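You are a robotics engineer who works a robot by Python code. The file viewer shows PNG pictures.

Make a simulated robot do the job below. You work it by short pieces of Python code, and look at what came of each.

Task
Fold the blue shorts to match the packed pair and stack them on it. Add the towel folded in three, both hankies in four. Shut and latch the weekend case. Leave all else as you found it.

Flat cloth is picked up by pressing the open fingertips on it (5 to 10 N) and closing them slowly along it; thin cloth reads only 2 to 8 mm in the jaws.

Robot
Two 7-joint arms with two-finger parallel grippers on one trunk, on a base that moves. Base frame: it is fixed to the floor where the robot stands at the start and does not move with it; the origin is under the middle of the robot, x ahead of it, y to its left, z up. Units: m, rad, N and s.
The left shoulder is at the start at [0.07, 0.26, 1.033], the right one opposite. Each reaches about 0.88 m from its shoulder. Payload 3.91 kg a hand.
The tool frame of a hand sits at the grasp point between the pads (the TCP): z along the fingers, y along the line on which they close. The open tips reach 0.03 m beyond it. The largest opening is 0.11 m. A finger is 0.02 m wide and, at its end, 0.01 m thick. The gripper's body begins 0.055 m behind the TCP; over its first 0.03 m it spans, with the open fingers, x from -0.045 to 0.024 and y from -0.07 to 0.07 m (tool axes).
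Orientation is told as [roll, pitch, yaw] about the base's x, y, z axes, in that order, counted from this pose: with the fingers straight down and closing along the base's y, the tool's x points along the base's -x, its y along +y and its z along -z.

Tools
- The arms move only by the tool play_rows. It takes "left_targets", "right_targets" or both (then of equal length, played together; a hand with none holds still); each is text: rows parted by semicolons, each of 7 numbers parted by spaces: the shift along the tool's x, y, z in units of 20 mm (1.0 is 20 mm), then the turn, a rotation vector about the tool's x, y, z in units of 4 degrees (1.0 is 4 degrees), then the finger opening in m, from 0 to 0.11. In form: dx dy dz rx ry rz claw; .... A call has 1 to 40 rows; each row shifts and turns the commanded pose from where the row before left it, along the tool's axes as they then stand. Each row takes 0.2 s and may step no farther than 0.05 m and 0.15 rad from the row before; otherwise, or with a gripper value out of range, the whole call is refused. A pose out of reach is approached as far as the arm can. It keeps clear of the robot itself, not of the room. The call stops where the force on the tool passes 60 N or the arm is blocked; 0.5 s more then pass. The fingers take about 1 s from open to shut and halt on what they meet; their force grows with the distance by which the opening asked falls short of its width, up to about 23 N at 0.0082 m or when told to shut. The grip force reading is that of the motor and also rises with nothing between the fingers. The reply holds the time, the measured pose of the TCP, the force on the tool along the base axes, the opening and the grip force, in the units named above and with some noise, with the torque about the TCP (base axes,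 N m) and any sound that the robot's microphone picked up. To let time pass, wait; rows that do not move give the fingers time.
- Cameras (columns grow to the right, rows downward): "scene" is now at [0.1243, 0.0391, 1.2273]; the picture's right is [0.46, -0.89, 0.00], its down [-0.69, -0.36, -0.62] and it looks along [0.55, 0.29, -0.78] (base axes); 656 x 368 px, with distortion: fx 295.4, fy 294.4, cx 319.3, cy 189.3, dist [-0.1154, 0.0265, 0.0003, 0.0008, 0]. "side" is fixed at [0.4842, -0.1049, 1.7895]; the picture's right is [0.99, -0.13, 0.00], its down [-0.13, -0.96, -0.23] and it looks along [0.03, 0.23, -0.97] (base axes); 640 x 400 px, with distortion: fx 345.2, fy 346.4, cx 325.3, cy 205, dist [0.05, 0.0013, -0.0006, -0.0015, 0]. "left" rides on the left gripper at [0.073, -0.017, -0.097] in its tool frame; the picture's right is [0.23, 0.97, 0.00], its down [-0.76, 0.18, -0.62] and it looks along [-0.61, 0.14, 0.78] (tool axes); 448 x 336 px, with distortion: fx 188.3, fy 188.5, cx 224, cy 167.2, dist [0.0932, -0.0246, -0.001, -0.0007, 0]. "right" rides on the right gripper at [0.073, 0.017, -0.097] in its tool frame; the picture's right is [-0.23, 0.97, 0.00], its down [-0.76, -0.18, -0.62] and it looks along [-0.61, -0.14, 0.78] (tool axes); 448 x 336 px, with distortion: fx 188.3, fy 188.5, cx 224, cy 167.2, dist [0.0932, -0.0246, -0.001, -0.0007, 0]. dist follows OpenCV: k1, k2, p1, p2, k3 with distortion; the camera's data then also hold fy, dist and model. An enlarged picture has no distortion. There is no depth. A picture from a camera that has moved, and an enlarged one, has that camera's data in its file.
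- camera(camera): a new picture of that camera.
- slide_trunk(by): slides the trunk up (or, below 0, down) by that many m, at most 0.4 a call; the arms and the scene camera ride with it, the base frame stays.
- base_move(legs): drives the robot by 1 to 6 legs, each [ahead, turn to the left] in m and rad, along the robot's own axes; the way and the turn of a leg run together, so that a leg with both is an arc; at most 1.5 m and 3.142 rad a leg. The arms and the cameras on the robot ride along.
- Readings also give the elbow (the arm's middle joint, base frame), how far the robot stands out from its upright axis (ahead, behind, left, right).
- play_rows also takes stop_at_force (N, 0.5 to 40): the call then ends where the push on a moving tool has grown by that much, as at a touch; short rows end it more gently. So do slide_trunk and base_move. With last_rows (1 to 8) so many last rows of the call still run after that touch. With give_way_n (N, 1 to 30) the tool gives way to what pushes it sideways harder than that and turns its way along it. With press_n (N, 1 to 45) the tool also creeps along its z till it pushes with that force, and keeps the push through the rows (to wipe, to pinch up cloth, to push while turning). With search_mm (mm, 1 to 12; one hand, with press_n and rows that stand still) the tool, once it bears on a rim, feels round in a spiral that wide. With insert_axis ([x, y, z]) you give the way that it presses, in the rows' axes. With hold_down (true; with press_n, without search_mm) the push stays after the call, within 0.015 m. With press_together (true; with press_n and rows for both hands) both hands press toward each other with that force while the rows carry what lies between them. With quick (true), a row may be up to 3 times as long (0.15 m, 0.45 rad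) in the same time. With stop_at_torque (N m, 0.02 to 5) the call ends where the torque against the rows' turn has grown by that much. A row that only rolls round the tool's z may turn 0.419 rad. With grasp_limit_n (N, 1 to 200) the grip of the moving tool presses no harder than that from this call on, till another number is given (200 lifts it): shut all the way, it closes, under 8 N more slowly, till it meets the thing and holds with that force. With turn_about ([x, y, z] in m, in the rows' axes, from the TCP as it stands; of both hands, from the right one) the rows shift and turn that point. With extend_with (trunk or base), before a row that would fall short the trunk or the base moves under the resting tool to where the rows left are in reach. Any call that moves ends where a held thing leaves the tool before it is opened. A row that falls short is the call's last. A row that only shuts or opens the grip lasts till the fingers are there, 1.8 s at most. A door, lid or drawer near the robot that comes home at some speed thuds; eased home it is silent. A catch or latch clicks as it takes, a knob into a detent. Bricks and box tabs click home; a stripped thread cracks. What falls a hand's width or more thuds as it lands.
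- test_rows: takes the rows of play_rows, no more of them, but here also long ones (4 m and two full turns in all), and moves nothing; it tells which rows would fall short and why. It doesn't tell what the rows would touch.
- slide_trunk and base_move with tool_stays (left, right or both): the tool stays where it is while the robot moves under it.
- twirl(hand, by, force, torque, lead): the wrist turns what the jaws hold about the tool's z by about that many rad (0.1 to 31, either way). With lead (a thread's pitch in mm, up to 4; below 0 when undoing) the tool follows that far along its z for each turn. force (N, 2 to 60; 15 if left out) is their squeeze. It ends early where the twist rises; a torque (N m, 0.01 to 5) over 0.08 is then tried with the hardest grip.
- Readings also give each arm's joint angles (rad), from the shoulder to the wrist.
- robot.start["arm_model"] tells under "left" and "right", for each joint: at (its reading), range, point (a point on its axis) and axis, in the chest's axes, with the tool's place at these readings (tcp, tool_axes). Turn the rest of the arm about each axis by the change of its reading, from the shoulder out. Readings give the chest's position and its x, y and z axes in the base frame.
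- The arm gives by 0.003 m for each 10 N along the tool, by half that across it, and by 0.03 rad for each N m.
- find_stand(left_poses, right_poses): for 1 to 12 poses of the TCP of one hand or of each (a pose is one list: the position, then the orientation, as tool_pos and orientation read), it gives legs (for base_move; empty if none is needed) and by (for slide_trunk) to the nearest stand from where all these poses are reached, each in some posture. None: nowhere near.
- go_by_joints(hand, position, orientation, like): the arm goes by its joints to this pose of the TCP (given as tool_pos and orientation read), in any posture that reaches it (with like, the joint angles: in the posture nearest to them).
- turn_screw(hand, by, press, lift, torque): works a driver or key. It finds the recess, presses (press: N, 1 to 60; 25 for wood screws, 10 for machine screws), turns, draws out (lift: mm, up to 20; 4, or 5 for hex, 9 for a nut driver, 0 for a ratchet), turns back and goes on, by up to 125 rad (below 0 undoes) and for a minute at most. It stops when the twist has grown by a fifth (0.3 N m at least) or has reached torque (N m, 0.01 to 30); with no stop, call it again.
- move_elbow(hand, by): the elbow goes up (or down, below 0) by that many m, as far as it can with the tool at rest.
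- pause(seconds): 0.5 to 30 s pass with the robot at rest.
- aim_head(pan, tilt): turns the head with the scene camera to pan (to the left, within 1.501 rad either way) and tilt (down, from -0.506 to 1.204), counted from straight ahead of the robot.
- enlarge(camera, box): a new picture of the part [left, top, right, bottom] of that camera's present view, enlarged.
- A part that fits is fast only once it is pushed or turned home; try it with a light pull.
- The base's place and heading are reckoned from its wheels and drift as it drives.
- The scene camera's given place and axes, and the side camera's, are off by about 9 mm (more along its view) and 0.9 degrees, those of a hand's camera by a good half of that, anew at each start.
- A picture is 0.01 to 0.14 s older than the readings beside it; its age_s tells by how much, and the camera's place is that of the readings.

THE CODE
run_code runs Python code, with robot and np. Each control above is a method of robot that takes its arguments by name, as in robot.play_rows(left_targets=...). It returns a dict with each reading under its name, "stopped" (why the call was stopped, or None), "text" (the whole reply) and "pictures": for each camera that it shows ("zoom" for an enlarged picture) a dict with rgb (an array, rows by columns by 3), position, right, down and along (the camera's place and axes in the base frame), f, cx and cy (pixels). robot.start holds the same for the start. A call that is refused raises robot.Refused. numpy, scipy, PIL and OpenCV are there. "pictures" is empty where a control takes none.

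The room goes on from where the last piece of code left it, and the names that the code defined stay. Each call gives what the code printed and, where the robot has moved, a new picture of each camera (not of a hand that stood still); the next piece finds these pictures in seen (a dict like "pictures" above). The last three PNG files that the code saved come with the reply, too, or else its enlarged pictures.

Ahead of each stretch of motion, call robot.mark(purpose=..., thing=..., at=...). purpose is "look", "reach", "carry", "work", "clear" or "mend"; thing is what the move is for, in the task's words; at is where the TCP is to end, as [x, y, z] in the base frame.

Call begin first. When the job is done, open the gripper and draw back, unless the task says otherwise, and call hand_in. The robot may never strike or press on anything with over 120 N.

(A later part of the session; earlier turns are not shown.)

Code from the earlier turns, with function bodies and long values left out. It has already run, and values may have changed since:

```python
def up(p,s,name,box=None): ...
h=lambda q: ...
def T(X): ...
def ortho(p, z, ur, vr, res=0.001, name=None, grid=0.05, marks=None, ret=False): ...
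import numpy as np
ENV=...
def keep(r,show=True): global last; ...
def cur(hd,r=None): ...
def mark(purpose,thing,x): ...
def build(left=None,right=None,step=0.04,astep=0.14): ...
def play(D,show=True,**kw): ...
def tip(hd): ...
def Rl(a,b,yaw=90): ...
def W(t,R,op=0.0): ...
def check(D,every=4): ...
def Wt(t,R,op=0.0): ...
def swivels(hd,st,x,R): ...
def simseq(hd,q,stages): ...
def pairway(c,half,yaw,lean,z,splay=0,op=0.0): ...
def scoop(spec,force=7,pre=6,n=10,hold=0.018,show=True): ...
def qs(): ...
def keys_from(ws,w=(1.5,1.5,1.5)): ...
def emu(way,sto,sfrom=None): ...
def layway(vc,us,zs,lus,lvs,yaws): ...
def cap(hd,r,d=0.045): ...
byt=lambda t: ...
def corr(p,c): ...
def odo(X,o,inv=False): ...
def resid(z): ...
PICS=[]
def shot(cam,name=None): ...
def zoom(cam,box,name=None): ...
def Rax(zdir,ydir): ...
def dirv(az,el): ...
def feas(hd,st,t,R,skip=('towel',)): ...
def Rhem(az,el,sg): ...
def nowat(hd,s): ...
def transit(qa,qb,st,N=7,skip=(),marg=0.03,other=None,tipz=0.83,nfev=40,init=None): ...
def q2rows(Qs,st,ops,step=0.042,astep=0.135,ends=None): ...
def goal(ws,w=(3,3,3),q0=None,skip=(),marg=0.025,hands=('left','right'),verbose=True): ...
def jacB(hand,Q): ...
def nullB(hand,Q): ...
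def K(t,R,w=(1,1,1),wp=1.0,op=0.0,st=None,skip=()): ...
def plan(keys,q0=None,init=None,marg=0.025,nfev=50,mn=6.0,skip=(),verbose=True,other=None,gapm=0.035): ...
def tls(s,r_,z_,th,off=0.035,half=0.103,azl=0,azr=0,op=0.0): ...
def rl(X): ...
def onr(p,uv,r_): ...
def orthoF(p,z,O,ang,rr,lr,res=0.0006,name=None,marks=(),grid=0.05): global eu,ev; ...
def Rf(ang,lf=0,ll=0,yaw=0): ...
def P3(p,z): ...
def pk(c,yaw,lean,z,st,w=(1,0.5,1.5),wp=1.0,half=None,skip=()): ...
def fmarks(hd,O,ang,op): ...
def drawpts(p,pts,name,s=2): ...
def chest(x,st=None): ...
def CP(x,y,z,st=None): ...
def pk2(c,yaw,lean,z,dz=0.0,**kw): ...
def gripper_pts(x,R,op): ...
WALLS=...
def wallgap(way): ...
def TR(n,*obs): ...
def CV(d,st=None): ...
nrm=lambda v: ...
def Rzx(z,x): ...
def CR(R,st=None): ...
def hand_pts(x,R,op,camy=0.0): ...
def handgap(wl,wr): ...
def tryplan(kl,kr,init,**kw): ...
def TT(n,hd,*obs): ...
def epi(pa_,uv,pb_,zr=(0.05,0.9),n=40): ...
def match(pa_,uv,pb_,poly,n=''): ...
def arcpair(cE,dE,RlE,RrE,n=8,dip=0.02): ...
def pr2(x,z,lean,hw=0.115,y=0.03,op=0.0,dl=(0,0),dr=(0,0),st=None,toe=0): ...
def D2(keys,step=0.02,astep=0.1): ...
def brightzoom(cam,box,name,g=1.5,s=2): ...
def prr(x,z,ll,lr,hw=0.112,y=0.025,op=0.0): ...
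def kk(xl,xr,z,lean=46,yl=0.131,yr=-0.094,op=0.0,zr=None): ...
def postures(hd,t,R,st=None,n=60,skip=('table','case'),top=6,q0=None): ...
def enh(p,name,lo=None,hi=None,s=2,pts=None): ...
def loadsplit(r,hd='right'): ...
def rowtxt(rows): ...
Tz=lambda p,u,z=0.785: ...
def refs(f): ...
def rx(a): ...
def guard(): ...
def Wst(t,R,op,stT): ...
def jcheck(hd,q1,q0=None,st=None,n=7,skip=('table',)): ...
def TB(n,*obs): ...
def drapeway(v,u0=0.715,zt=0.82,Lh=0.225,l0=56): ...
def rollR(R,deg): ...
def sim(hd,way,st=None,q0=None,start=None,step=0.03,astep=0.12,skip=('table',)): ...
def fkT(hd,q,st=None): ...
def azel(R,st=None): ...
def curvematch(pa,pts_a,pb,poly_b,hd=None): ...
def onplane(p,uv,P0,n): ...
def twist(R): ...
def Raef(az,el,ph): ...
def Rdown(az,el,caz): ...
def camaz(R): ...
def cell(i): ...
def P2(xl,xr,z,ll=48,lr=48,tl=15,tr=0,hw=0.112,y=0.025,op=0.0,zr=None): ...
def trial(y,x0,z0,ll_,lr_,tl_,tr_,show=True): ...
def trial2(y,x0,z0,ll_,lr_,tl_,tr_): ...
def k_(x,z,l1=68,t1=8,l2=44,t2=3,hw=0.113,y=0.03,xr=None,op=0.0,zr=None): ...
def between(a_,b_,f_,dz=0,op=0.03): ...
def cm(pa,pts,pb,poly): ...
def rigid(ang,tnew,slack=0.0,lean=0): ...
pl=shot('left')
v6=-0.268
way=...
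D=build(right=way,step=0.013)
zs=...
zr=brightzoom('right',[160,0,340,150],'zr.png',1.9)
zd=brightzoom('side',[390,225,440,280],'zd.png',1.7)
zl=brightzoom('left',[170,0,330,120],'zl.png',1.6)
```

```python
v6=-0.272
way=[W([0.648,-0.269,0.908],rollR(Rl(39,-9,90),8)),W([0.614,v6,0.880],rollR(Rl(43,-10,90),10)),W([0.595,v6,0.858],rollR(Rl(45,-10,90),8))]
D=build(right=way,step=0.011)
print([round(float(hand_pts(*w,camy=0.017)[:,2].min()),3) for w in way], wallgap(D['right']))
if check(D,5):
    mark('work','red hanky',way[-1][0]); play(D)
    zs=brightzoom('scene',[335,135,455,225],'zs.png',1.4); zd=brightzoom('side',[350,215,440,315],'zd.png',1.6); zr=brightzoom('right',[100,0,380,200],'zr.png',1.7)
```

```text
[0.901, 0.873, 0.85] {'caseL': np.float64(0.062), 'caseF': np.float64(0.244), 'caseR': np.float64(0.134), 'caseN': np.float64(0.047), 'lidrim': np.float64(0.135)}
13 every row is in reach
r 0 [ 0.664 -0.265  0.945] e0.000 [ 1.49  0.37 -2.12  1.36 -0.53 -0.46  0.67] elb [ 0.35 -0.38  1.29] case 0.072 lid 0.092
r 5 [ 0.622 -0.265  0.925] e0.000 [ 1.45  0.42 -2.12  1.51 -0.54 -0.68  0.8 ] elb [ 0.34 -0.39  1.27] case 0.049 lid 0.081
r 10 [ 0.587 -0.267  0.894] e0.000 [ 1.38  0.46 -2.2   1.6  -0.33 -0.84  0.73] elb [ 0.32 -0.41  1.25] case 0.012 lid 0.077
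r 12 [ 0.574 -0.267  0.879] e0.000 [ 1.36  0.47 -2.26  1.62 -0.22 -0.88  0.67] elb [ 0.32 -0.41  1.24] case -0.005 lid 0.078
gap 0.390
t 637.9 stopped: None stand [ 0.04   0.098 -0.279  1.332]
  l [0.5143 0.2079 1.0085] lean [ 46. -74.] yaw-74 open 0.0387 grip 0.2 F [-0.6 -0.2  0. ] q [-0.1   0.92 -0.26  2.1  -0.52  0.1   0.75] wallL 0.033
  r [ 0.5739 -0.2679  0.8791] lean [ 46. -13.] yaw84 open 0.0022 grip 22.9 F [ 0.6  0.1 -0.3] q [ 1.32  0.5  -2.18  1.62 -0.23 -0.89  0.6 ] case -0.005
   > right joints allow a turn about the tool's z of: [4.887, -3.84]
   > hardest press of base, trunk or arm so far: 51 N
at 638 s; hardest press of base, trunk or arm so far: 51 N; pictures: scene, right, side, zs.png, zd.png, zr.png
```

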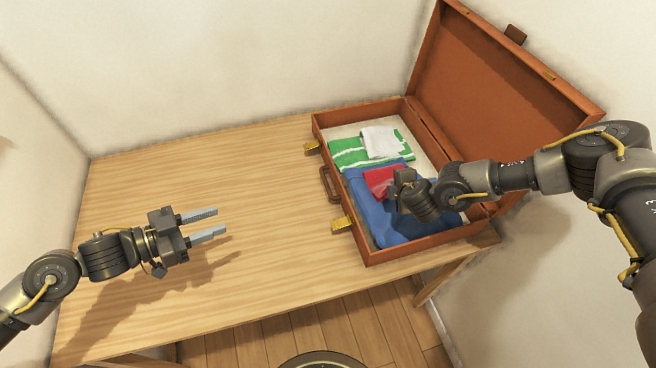

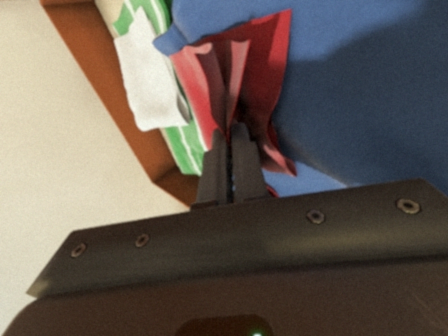

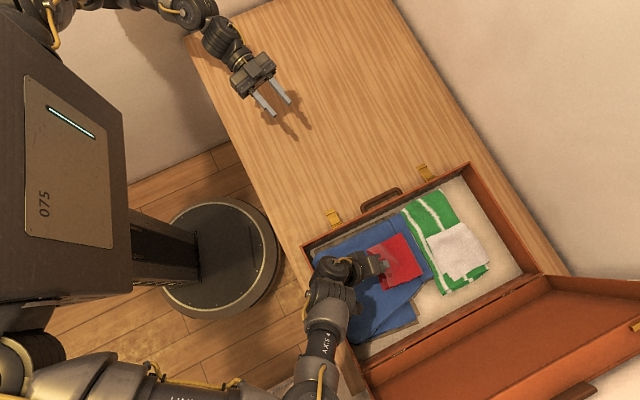

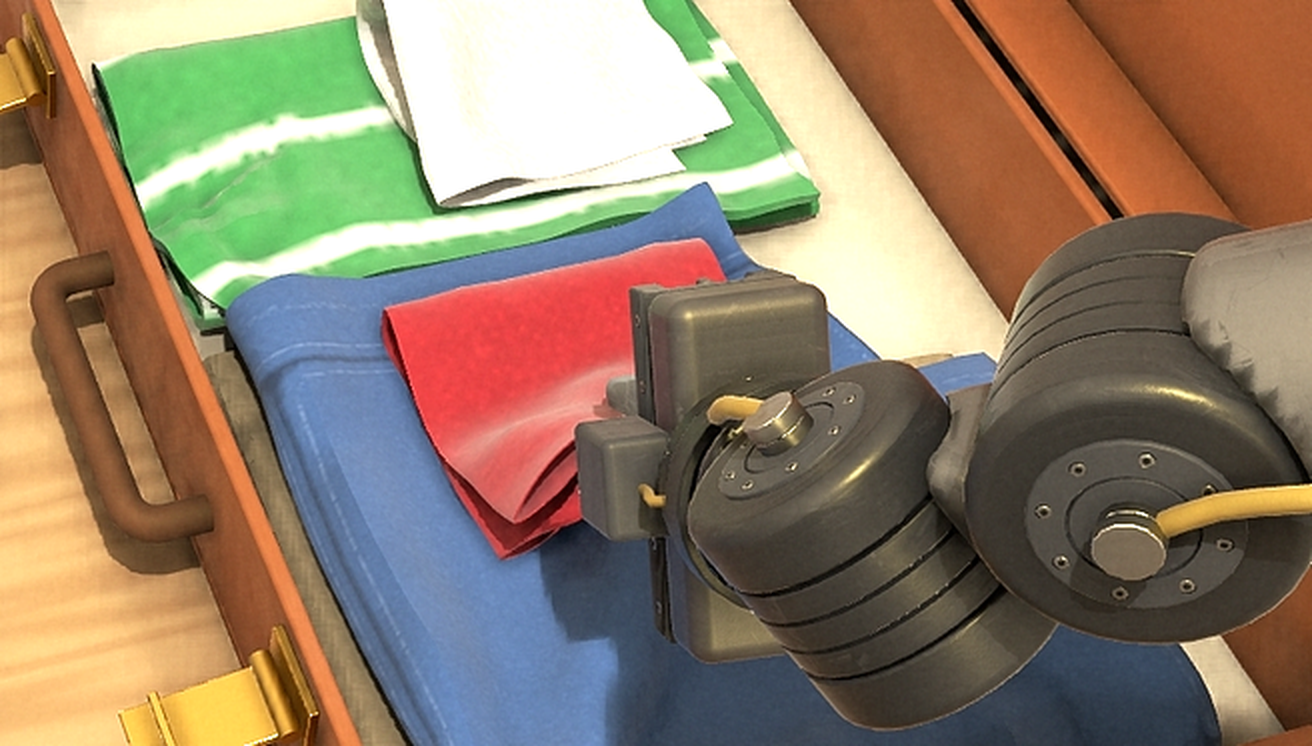

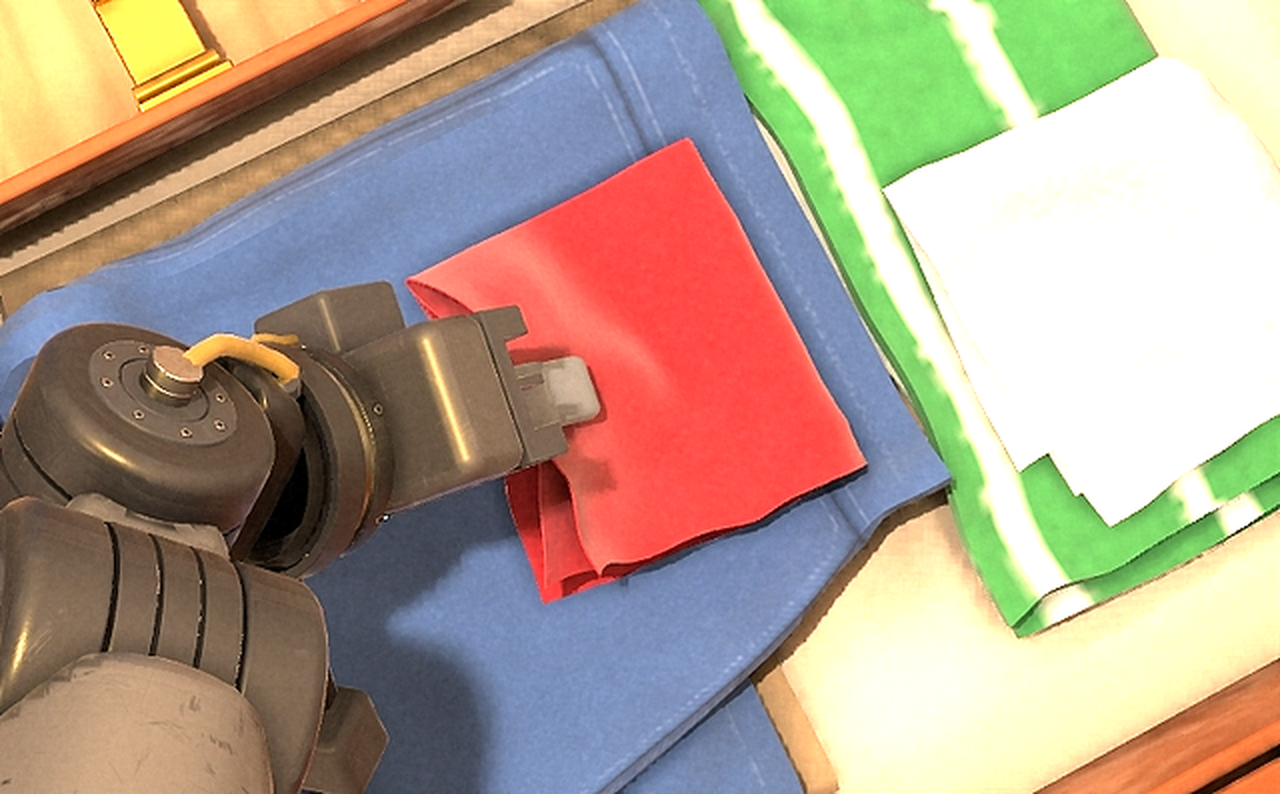

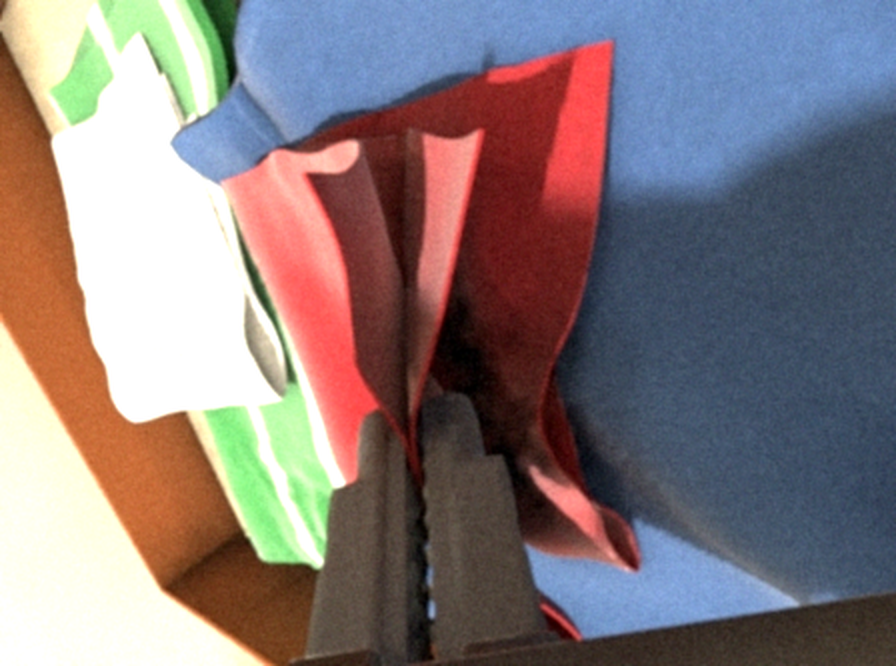

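```python
old=[p for p in PICS if p.get('cam')=='side' and abs(p['t']-629)<3]
print(len(old),[p['rgb'].shape for p in old])
zd2=zoom('side',[330,205,450,345])
ortho(zd2,0.82,(0.52,0.78),(-0.44,-0.14),0.0004,'o.png')
zs2=brightzoom('scene',[370,145,420,185],'zs.png',1.3); zl=brightzoom('left',[170,0,300,80],'zl.png',1.6)
print(T(last['right_contact_force']))
```

```text
1 [(397, 640, 3)]
[ 0.5704  0.1212 -0.3   ]
at 638 s; hardest press of base, trunk or arm so far: 51 N; pictures: o.png, zs.png, zl.png
```

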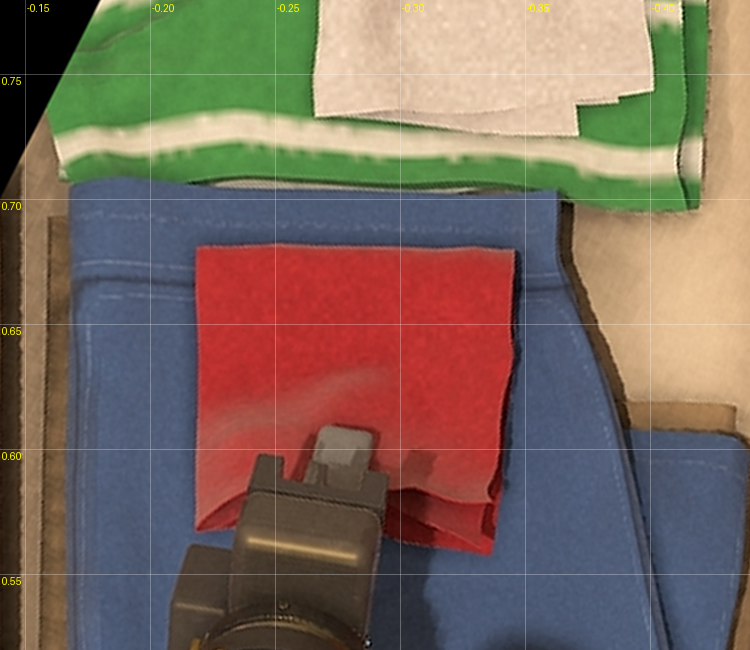

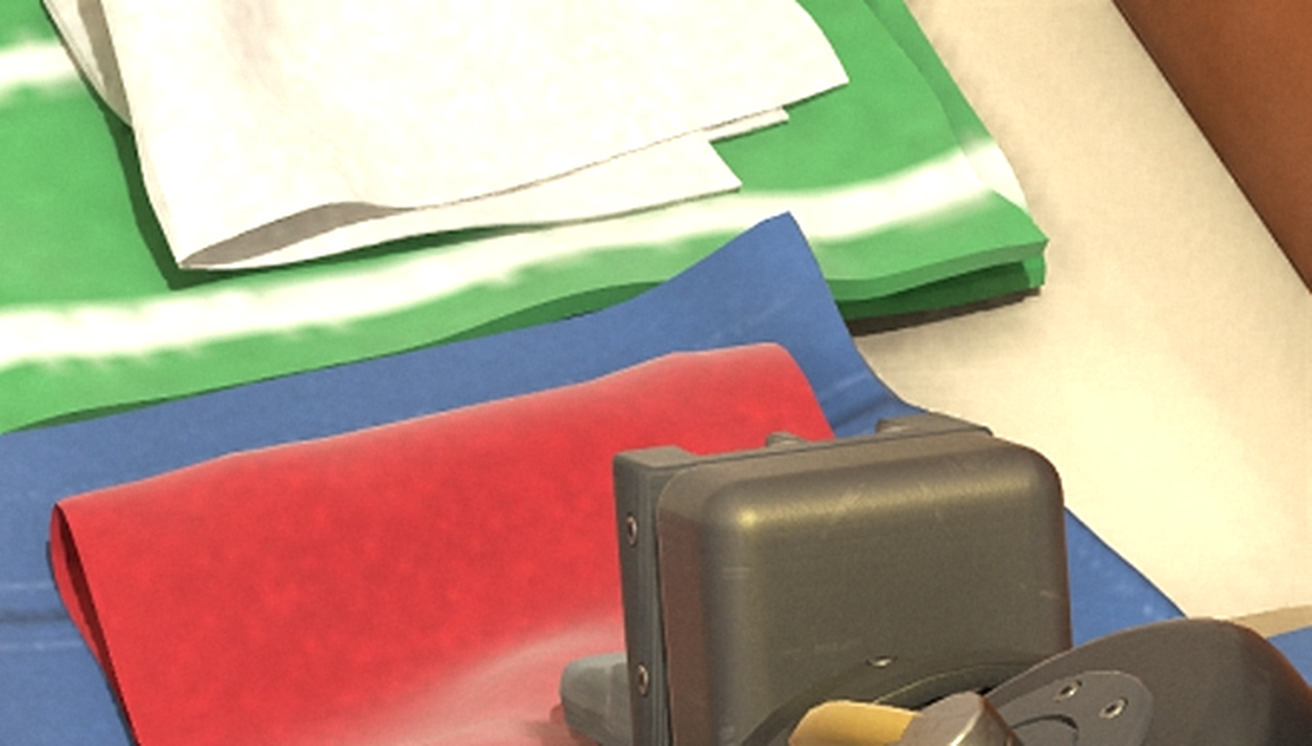

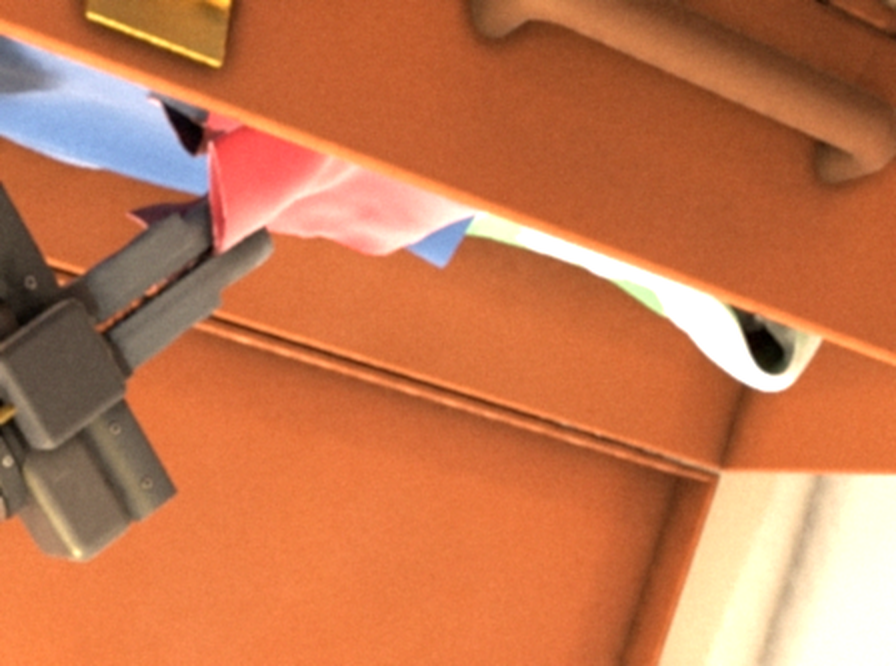

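```python
Rfin=rollR(Rl(44,-9,90),5); tf=np.array([0.589,-0.274,0.845])
way=[W(tf,Rfin,0)]
print(hand_pts(*way[0],camy=0.017)[:,2].min())
D=build(right=way,step=0.008)
if check(D,11):
    mark('work','red hanky',way[0][0]); play(D,show=False)
    x,R=cur('right'); t0=tip('right')
    D=build(right=[W(t0+[-0.034,0,0.013],R,0.016),W(t0+[-0.05,0.005,0.07],Rl(40,-10,90),0.02)],step=0.012)
    D['right']=[(x,R,0.015)]+[(a_,b_,max(o_,0.015)) for a_,b_,o_ in D['right']]
    print(wallgap(D['right']))
    if check(D,11):
        mark('clear','red hanky',D['right'][-1][0]); play(D)
    zs=brightzoom('scene',[335,135,455,225],'zs.png',1.4); zd=brightzoom('side',[350,215,440,315],'zd.png',1.5); zr=brightzoom('right',[140,0,420,200],'zr.png',1.5)
```

```text
0.8371795625802569
2 every row is in reach
r 0 [ 0.571 -0.269  0.873] e0.000 [ 1.31  0.5  -2.2   1.61 -0.21 -0.87  0.58] elb [ 0.31 -0.41  1.23] case -0.010 cam 0.080
r 1 [ 0.568 -0.27   0.866] e0.000 [ 1.31  0.49 -2.22  1.6  -0.2  -0.85  0.55] elb [ 0.31 -0.41  1.23] case -0.016 cam 0.080
gap 0.390
{'caseL': np.float64(0.066), 'caseF': np.float64(0.325), 'caseR': np.float64(0.126), 'caseN': np.float64(0.022), 'lidrim': np.float64(0.136)}
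11 every row is in reach
r 0 [ 0.569 -0.269  0.866] e0.000 [ 1.27  0.52 -2.15  1.6  -0.2  -0.86  0.48] elb [ 0.3  -0.42  1.22] case -0.016 cam 0.078
r 10 [ 0.52  -0.264  0.938] e0.000 [ 1.4   0.6  -2.03  1.91 -0.68 -0.97  0.72] elb [ 0.29 -0.44  1.26] case 0.061 lid 0.078
gap 0.390
t 642.2 stopped: None stand [ 0.04   0.099 -0.279  1.333]
  l [0.5143 0.208  1.0084] lean [ 46. -74.] yaw-74 open 0.0387 grip 0.1 F [-0.7 -0.4  0. ] q [-0.1   0.92 -0.26  2.1  -0.52  0.1   0.74] wallL 0.033
  r [ 0.5207 -0.264   0.9381] lean [ 40. -12.] yaw94 open 0.0182 grip 0.1 F [ 0.8  0.2 -0.4] q [ 1.39  0.61 -2.02  1.91 -0.69 -0.96  0.72] case 0.062
   > right joints allow a turn about the tool's z of: [5.411, -4.014]
   > hardest press of base, trunk or arm so far: 51 N
at 642 s; hardest press of base, trunk or arm so far: 51 N; pictures: scene, right, side, zs.png, zd.png, zr.png
```

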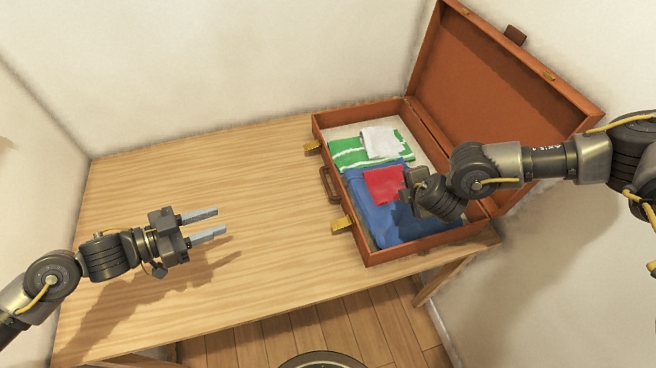

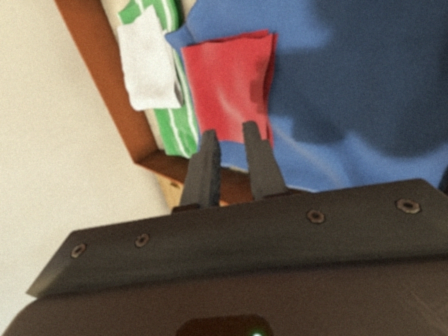

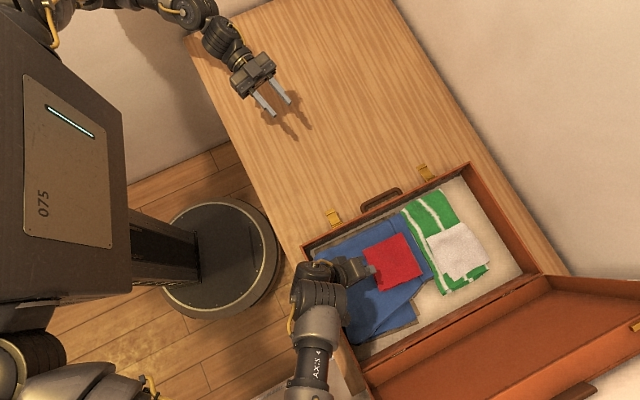

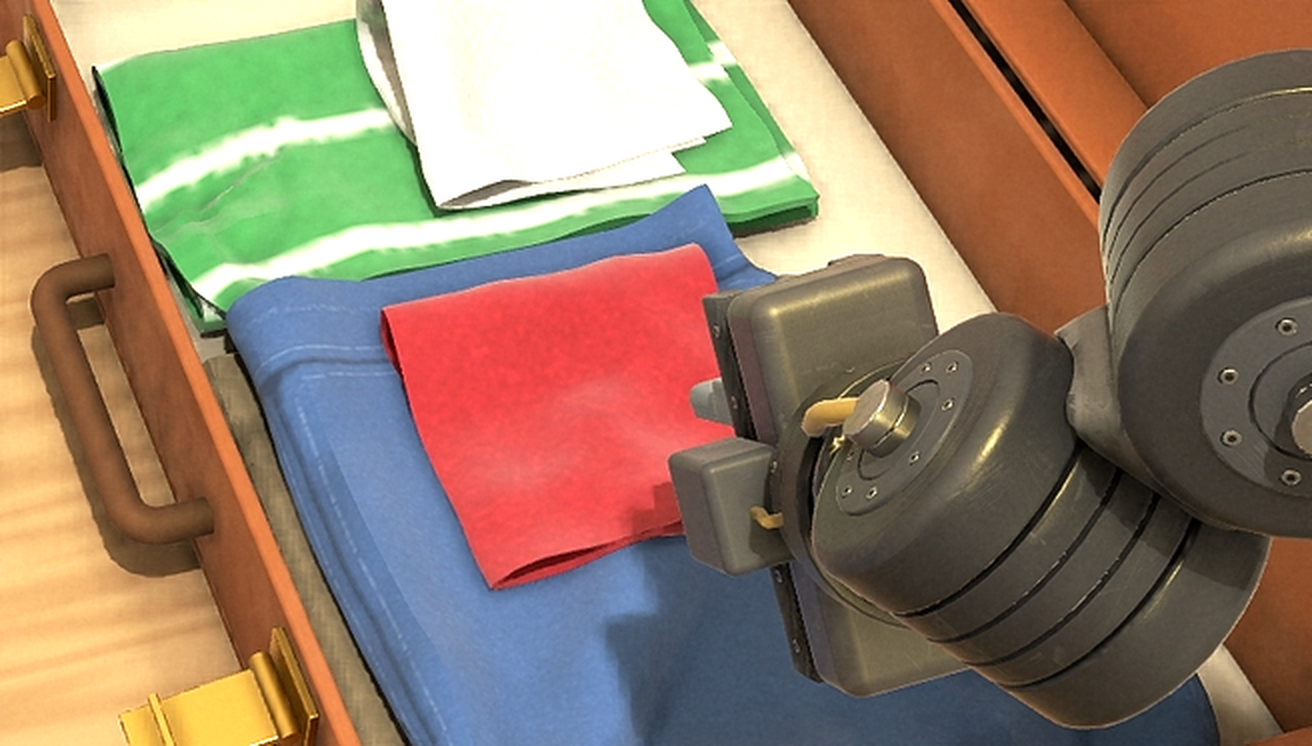

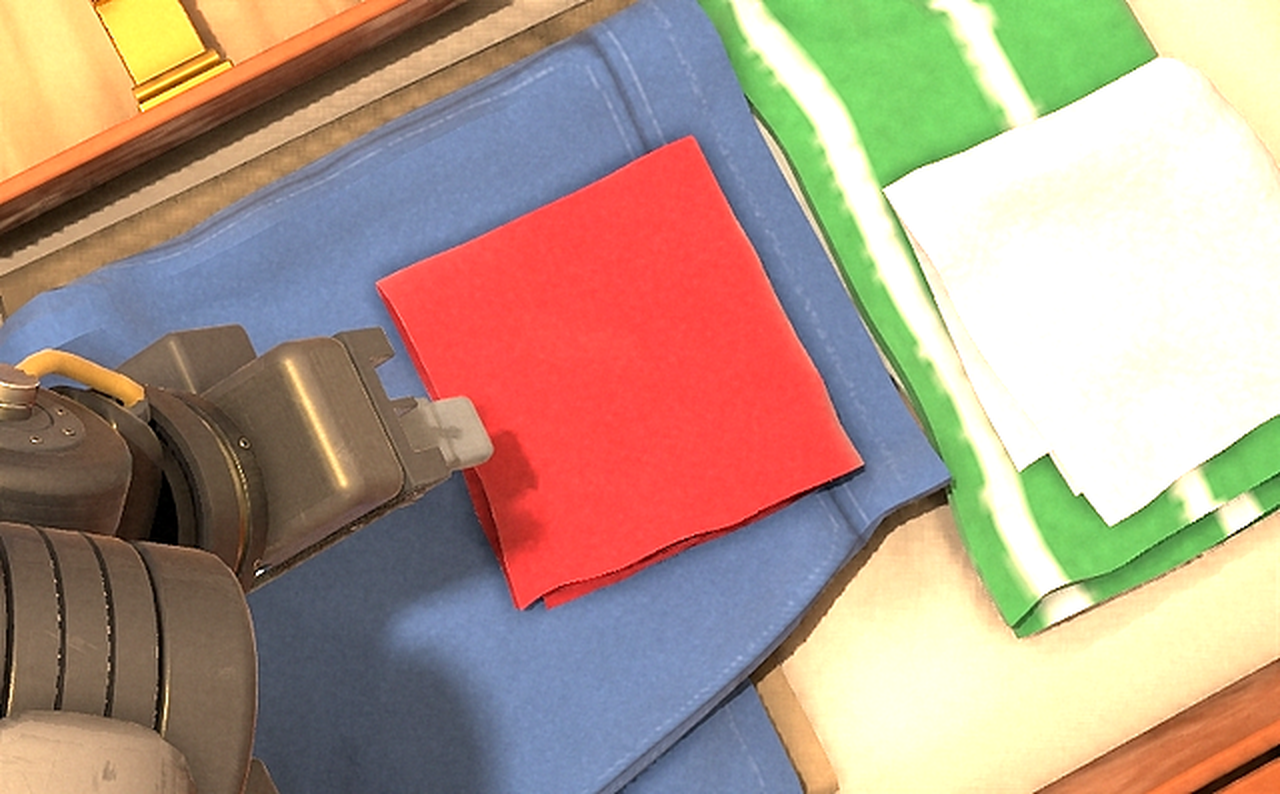

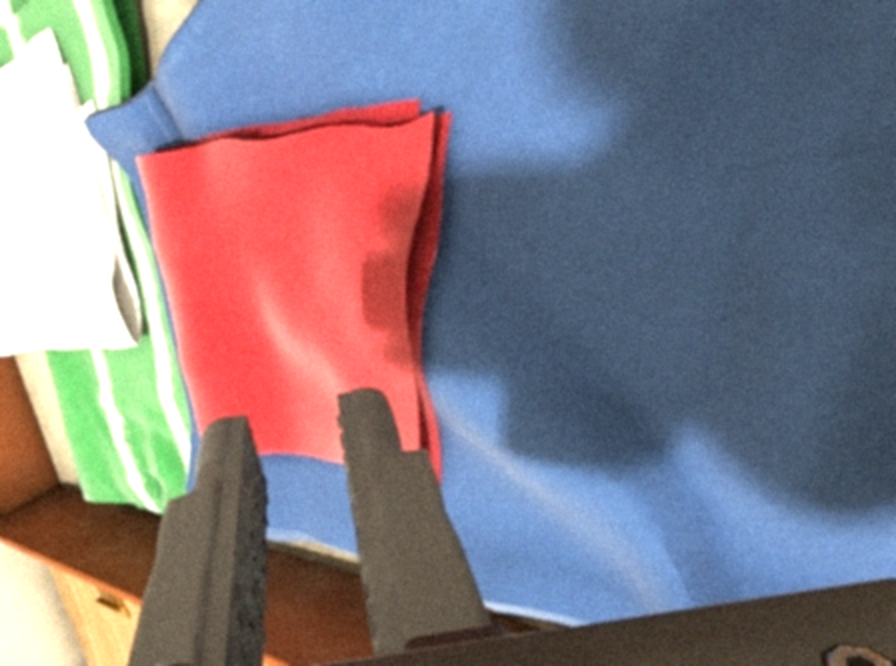

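```python
zs=brightzoom('scene',[350,115,420,170],'zs.png',1.0); zl=brightzoom('left',[230,10,310,70],'zl.png',1.2); zr=brightzoom('right',[100,0,200,120],'zr.png',0.9)
```

```text
at 642 s; hardest press of base, trunk or arm so far: 51 N; pictures: zs.png, zl.png, zr.png
```

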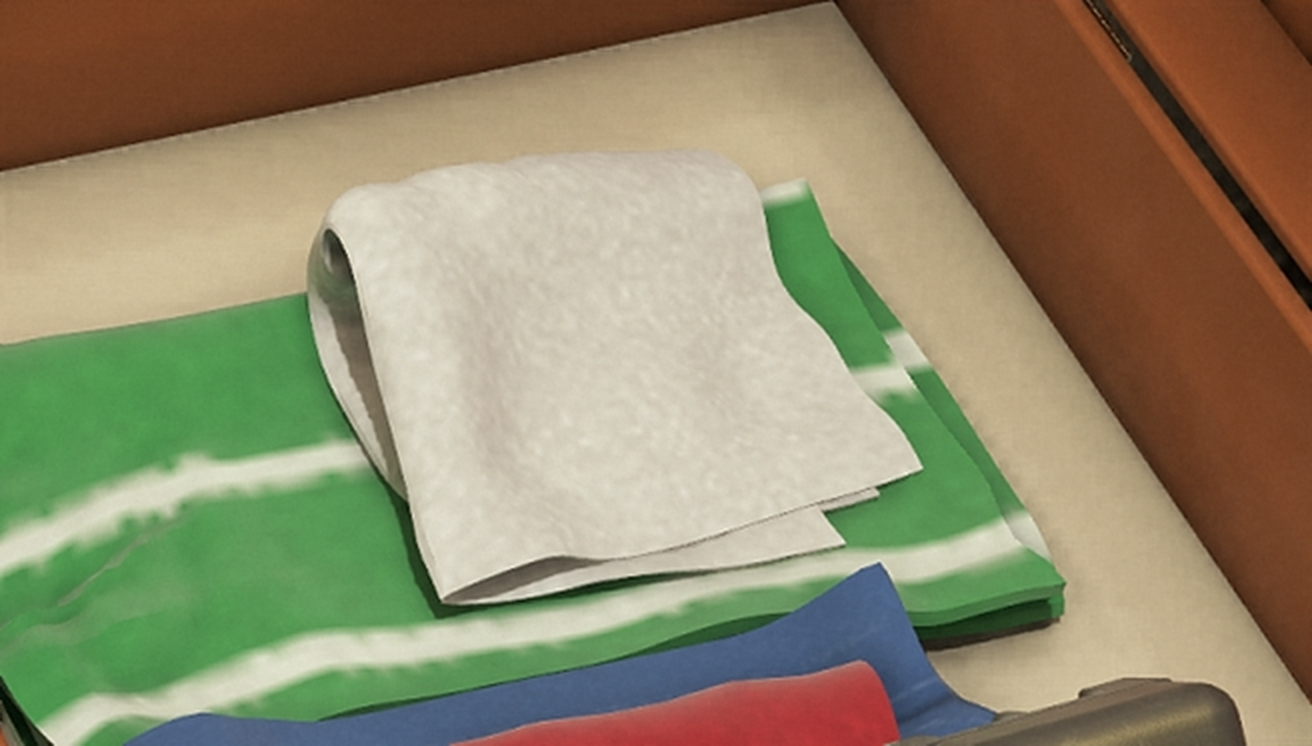

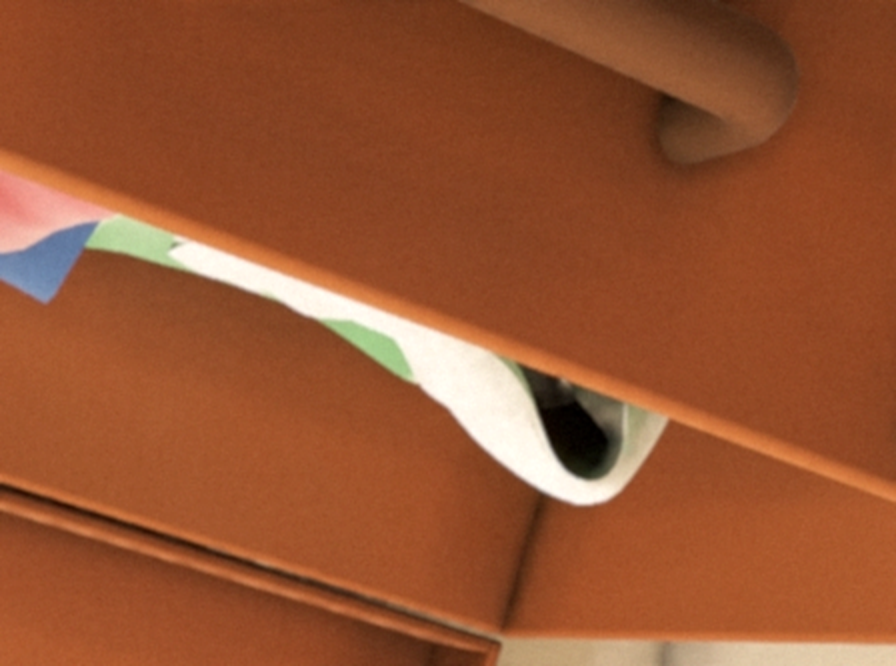

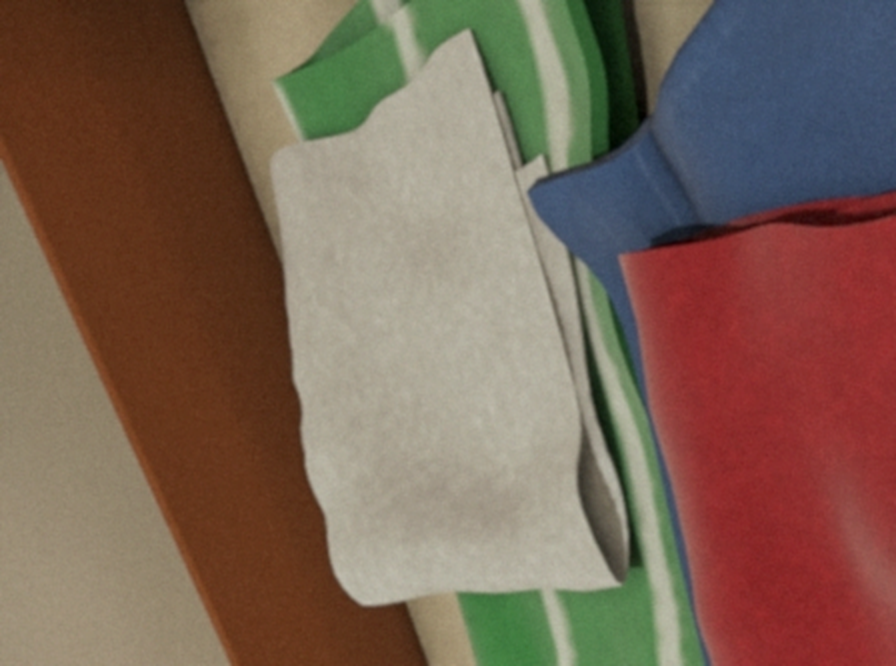

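```python
TB('loop inner top',(zs,h((330,229))),(zl,h((590,480))))
TB('loop outer top',(zs,h((352,190))),(zl,h((585,505))),(zr,h((362,603))))
TB('loop right end',(zs,h((725,155))),(zr,h((277,153))))
TB('near-left corner',(zs,h((442,601))),(zr,h((622,585))),(zl,h((178,243))))
TB('near-right corner',(zs,h((922,468))),(zr,h((470,30))))
TB('inner corner',(zs,h((878,492))),(zr,h((498,92))))
TB('bottom corner',(zs,h((846,546))),(zr,h((542,156))))
TB('towel far-right',(zs,h((806,181))),(zr,h((275,82))))
TB('waist corner',(zs,h((880,565))),(zr,h((528,190))),(zl,h((48,301))))
```

```text
loop inner top [ 0.831 -0.264  0.852] [0.0006 0.0006]
loop outer top [ 0.835 -0.269  0.856] [0.004  0.0016 0.0052]
loop right end [ 0.871 -0.399  0.808] [0. 0.]
near-left corner [ 0.711 -0.262  0.834] [0.0133 0.0066 0.0091]
near-right corner [ 0.755 -0.403  0.802] [0.0002 0.0002]
inner corner [ 0.751 -0.389  0.801] [0.0002 0.0002]
bottom corner [ 0.733 -0.371  0.805] [0.0001 0.0001]
towel far-right [ 0.854 -0.414  0.809] [0.0004 0.0004]
waist corner [ 0.705 -0.359  0.834] [0.0013 0.0014 0.0027]
at 642 s; hardest press of base, trunk or arm so far: 51 N; pictures: none, as the robot has not moved
```

```python
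zs=brightzoom('scene',[430,0,620,135],'zs.png',1.2); zd=brightzoom('side',[500,330,640,400],'zd.png',1.3); zl=brightzoom('left',[120,60,290,170],'zl.png',1.3)
```

```text
at 642 s; hardest press of base, trunk or arm so far: 51 N; pictures: zs.png, zd.png, zl.png
```

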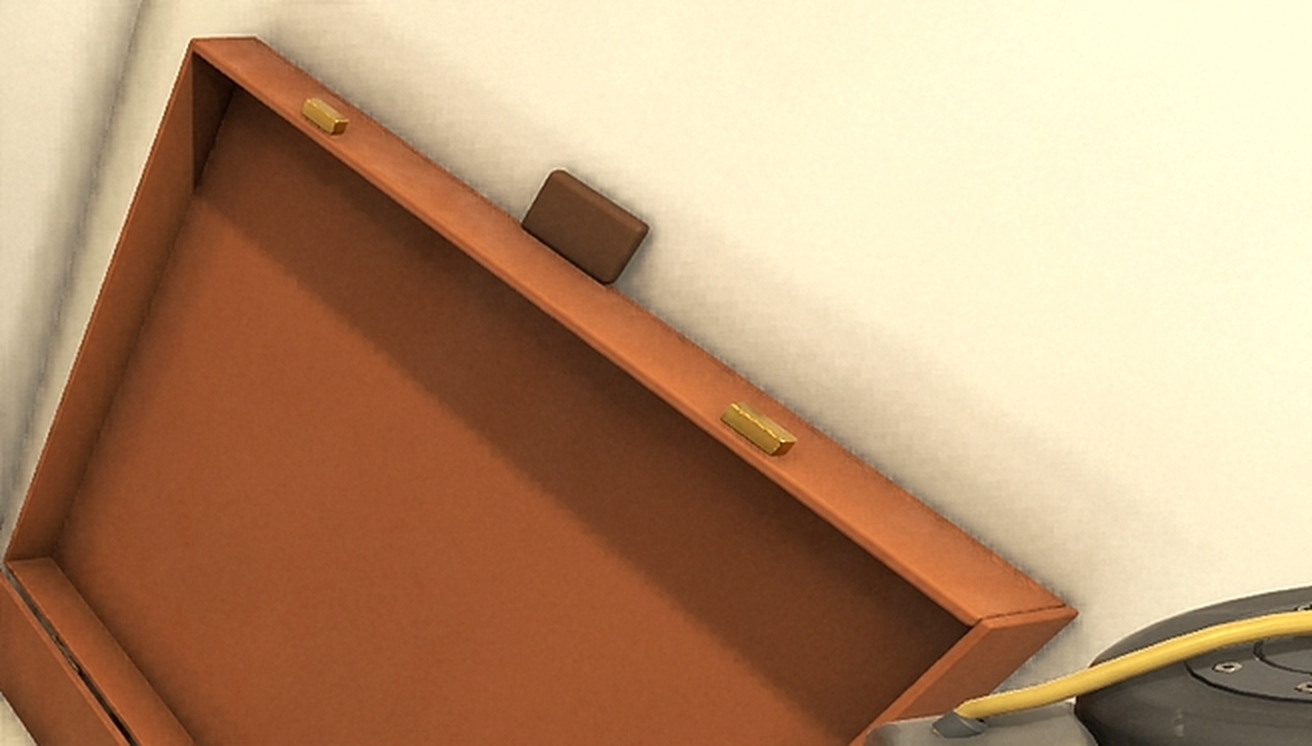

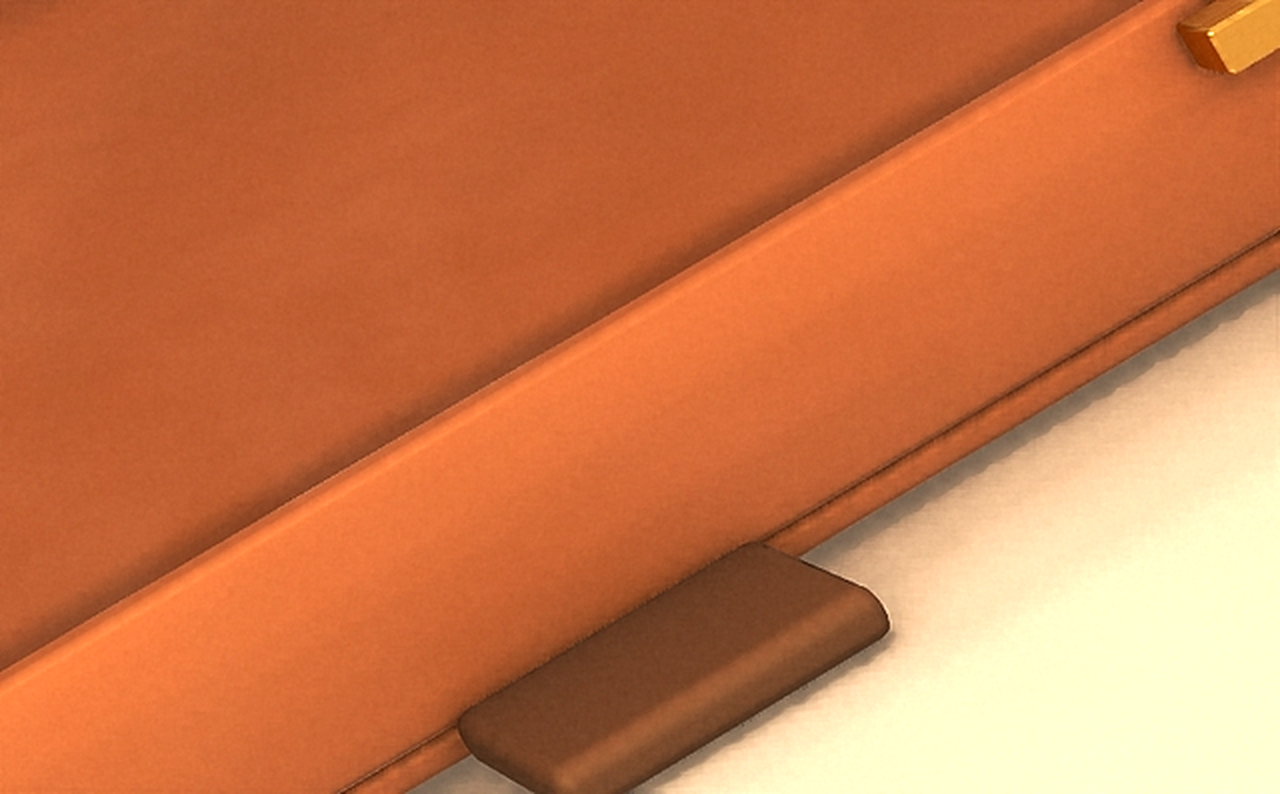

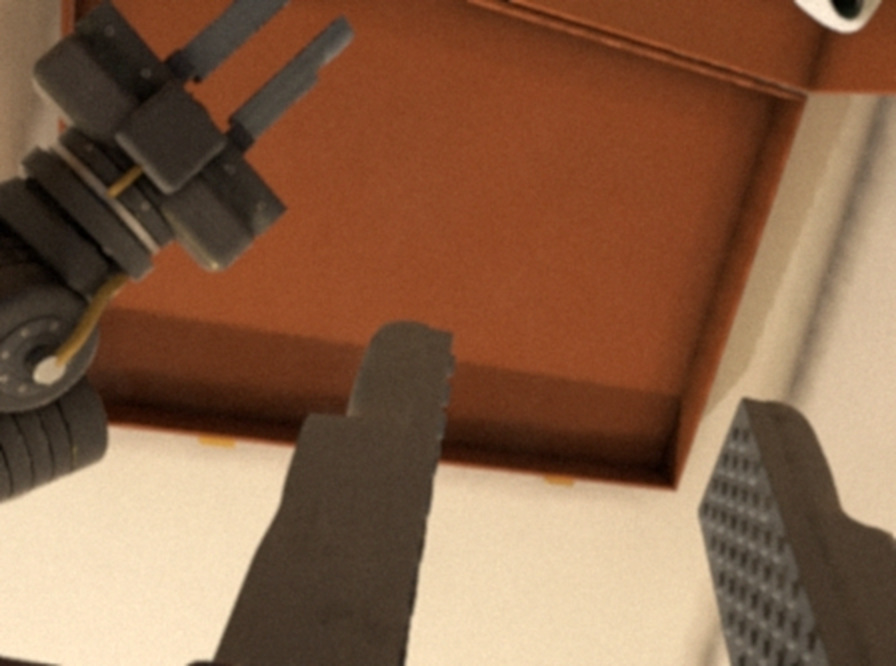

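```python
TB('lid far rim corner',(zs,h((192,40))),(zl,h((676,490))))
TB('hinge far',(zs,h((5,562))),(zl,h((806,97))))
TB('tab far top',(zs,h((556,170))),(zd,h((868,588))))
TB('tab far base',(zs,h((522,228))),(zd,h((755,541))))
TB('tab near base',(zs,h((610,285))),(zd,h((460,720))))
TB('tab near top',(zs,h((646,225))),(zd,h((560,775))))
TB('catch far near-end',(zs,h((338,122))),(zd,h((1210,35))))
TB('catch far mid',(zs,h((322,112))),(zl,h((560,485))))
TB('catch near mid',(zs,h((755,420))),(zl,h((217,446))))
for nm,u in [('far panel corner',(255,38)),('near rim corner',(990,620)),('near panel corner',(1078,612))]:
    print(nm,[Tz(zs,u,z_).round(3) for z_ in (1.20,1.21)])
for u in [(0,672),(1140,0),(1280,272),(410,790)]: print(u,[Tz(zd,u,z_).round(3) for z_ in (1.205,1.21)])
print(WALLS); print(ENV)
```

```text
lid far rim corner [ 0.95  -0.508  1.214] [0.001 0.001]
hinge far [ 0.949 -0.479  0.868] [0.0015 0.0015]
tab far top [ 0.706 -0.547  1.238] [0. 0.]
tab far base [ 0.708 -0.547  1.211] [0.0004 0.0004]
tab near base [ 0.65  -0.548  1.212] [0.0006 0.0006]
tab near top [ 0.649 -0.547  1.239] [0.0004 0.0004]
catch far near-end [ 0.815 -0.513  1.221] [0.0011 0.0011]
catch far mid [ 0.83  -0.511  1.222] [0.002 0.002]
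catch near mid [ 0.53  -0.512  1.222] [0.0004 0.0004]
far panel corner [array([ 0.975, -0.571,  1.2  ]), array([ 0.95 , -0.552,  1.21 ])]
near rim corner [array([ 0.423, -0.538,  1.2  ]), array([ 0.416, -0.52 ,  1.21 ])]
near panel corner [array([ 0.418, -0.573,  1.2  ]), array([ 0.41 , -0.553,  1.21 ])]
(0, 672) [array([ 0.592, -0.513,  1.205]), array([ 0.59, -0.51,  1.21])]
(1140, 0) [array([ 0.818, -0.512,  1.205]), array([ 0.814, -0.509,  1.21 ])]
(1280, 272) [array([ 0.812, -0.556,  1.205]), array([ 0.808, -0.554,  1.21 ])]
(410, 790) [array([ 0.64 , -0.556,  1.205]), array([ 0.639, -0.554,  1.21 ])]
{'caseL': ([0.408, -0.145, 0.78], [0.942, -0.128, 0.868]), 'caseF': ([0.928, -0.48, 0.78], [0.944, -0.128, 0.868]), 'caseR': ([0.408, -0.485, 0.78], [0.942, -0.468, 0.868]), 'caseN': ([0.406, -0.48, 0.78], [0.42, -0.128, 0.868]), 'lidrim': ([0.405, -0.56, 0.868], [0.945, -0.485, 1.0])}
{'wallL': ([-2, 0.685, 0], [2, 2, 3]), 'wallR': ([-2, -2, 0], [2, -0.57, 3]), 'wallB': ([1.06, -2, 0], [2, 2, 3]), 'lid': ([0.405, -0.57, 0.86], [0.945, -0.487, 1.24]), 'table': ([0.355, -0.54, 0.7], [1.055, 0.68, 0.779]), 'case': ([0.405, -0.48, 0.77], [0.945, -0.135, 0.872]), 'rail': ([0.378, 0.598, 1.25], [0.77, 0.7, 1.277])}
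at 642 s; hardest press of base, trunk or arm so far: 51 N; pictures: none, as the robot has not moved
```

```python
z1=brightzoom('scene',[318,205,368,245],'z1.png',1.0); z2=brightzoom('left',[295,15,365,70],'z2.png',1.5); z3=brightzoom('side',[310,195,360,240],'z3.png',1.0)
```

```text
at 642 s; hardest press of base, trunk or arm so far: 51 N; pictures: z1.png, z2.png, z3.png
```

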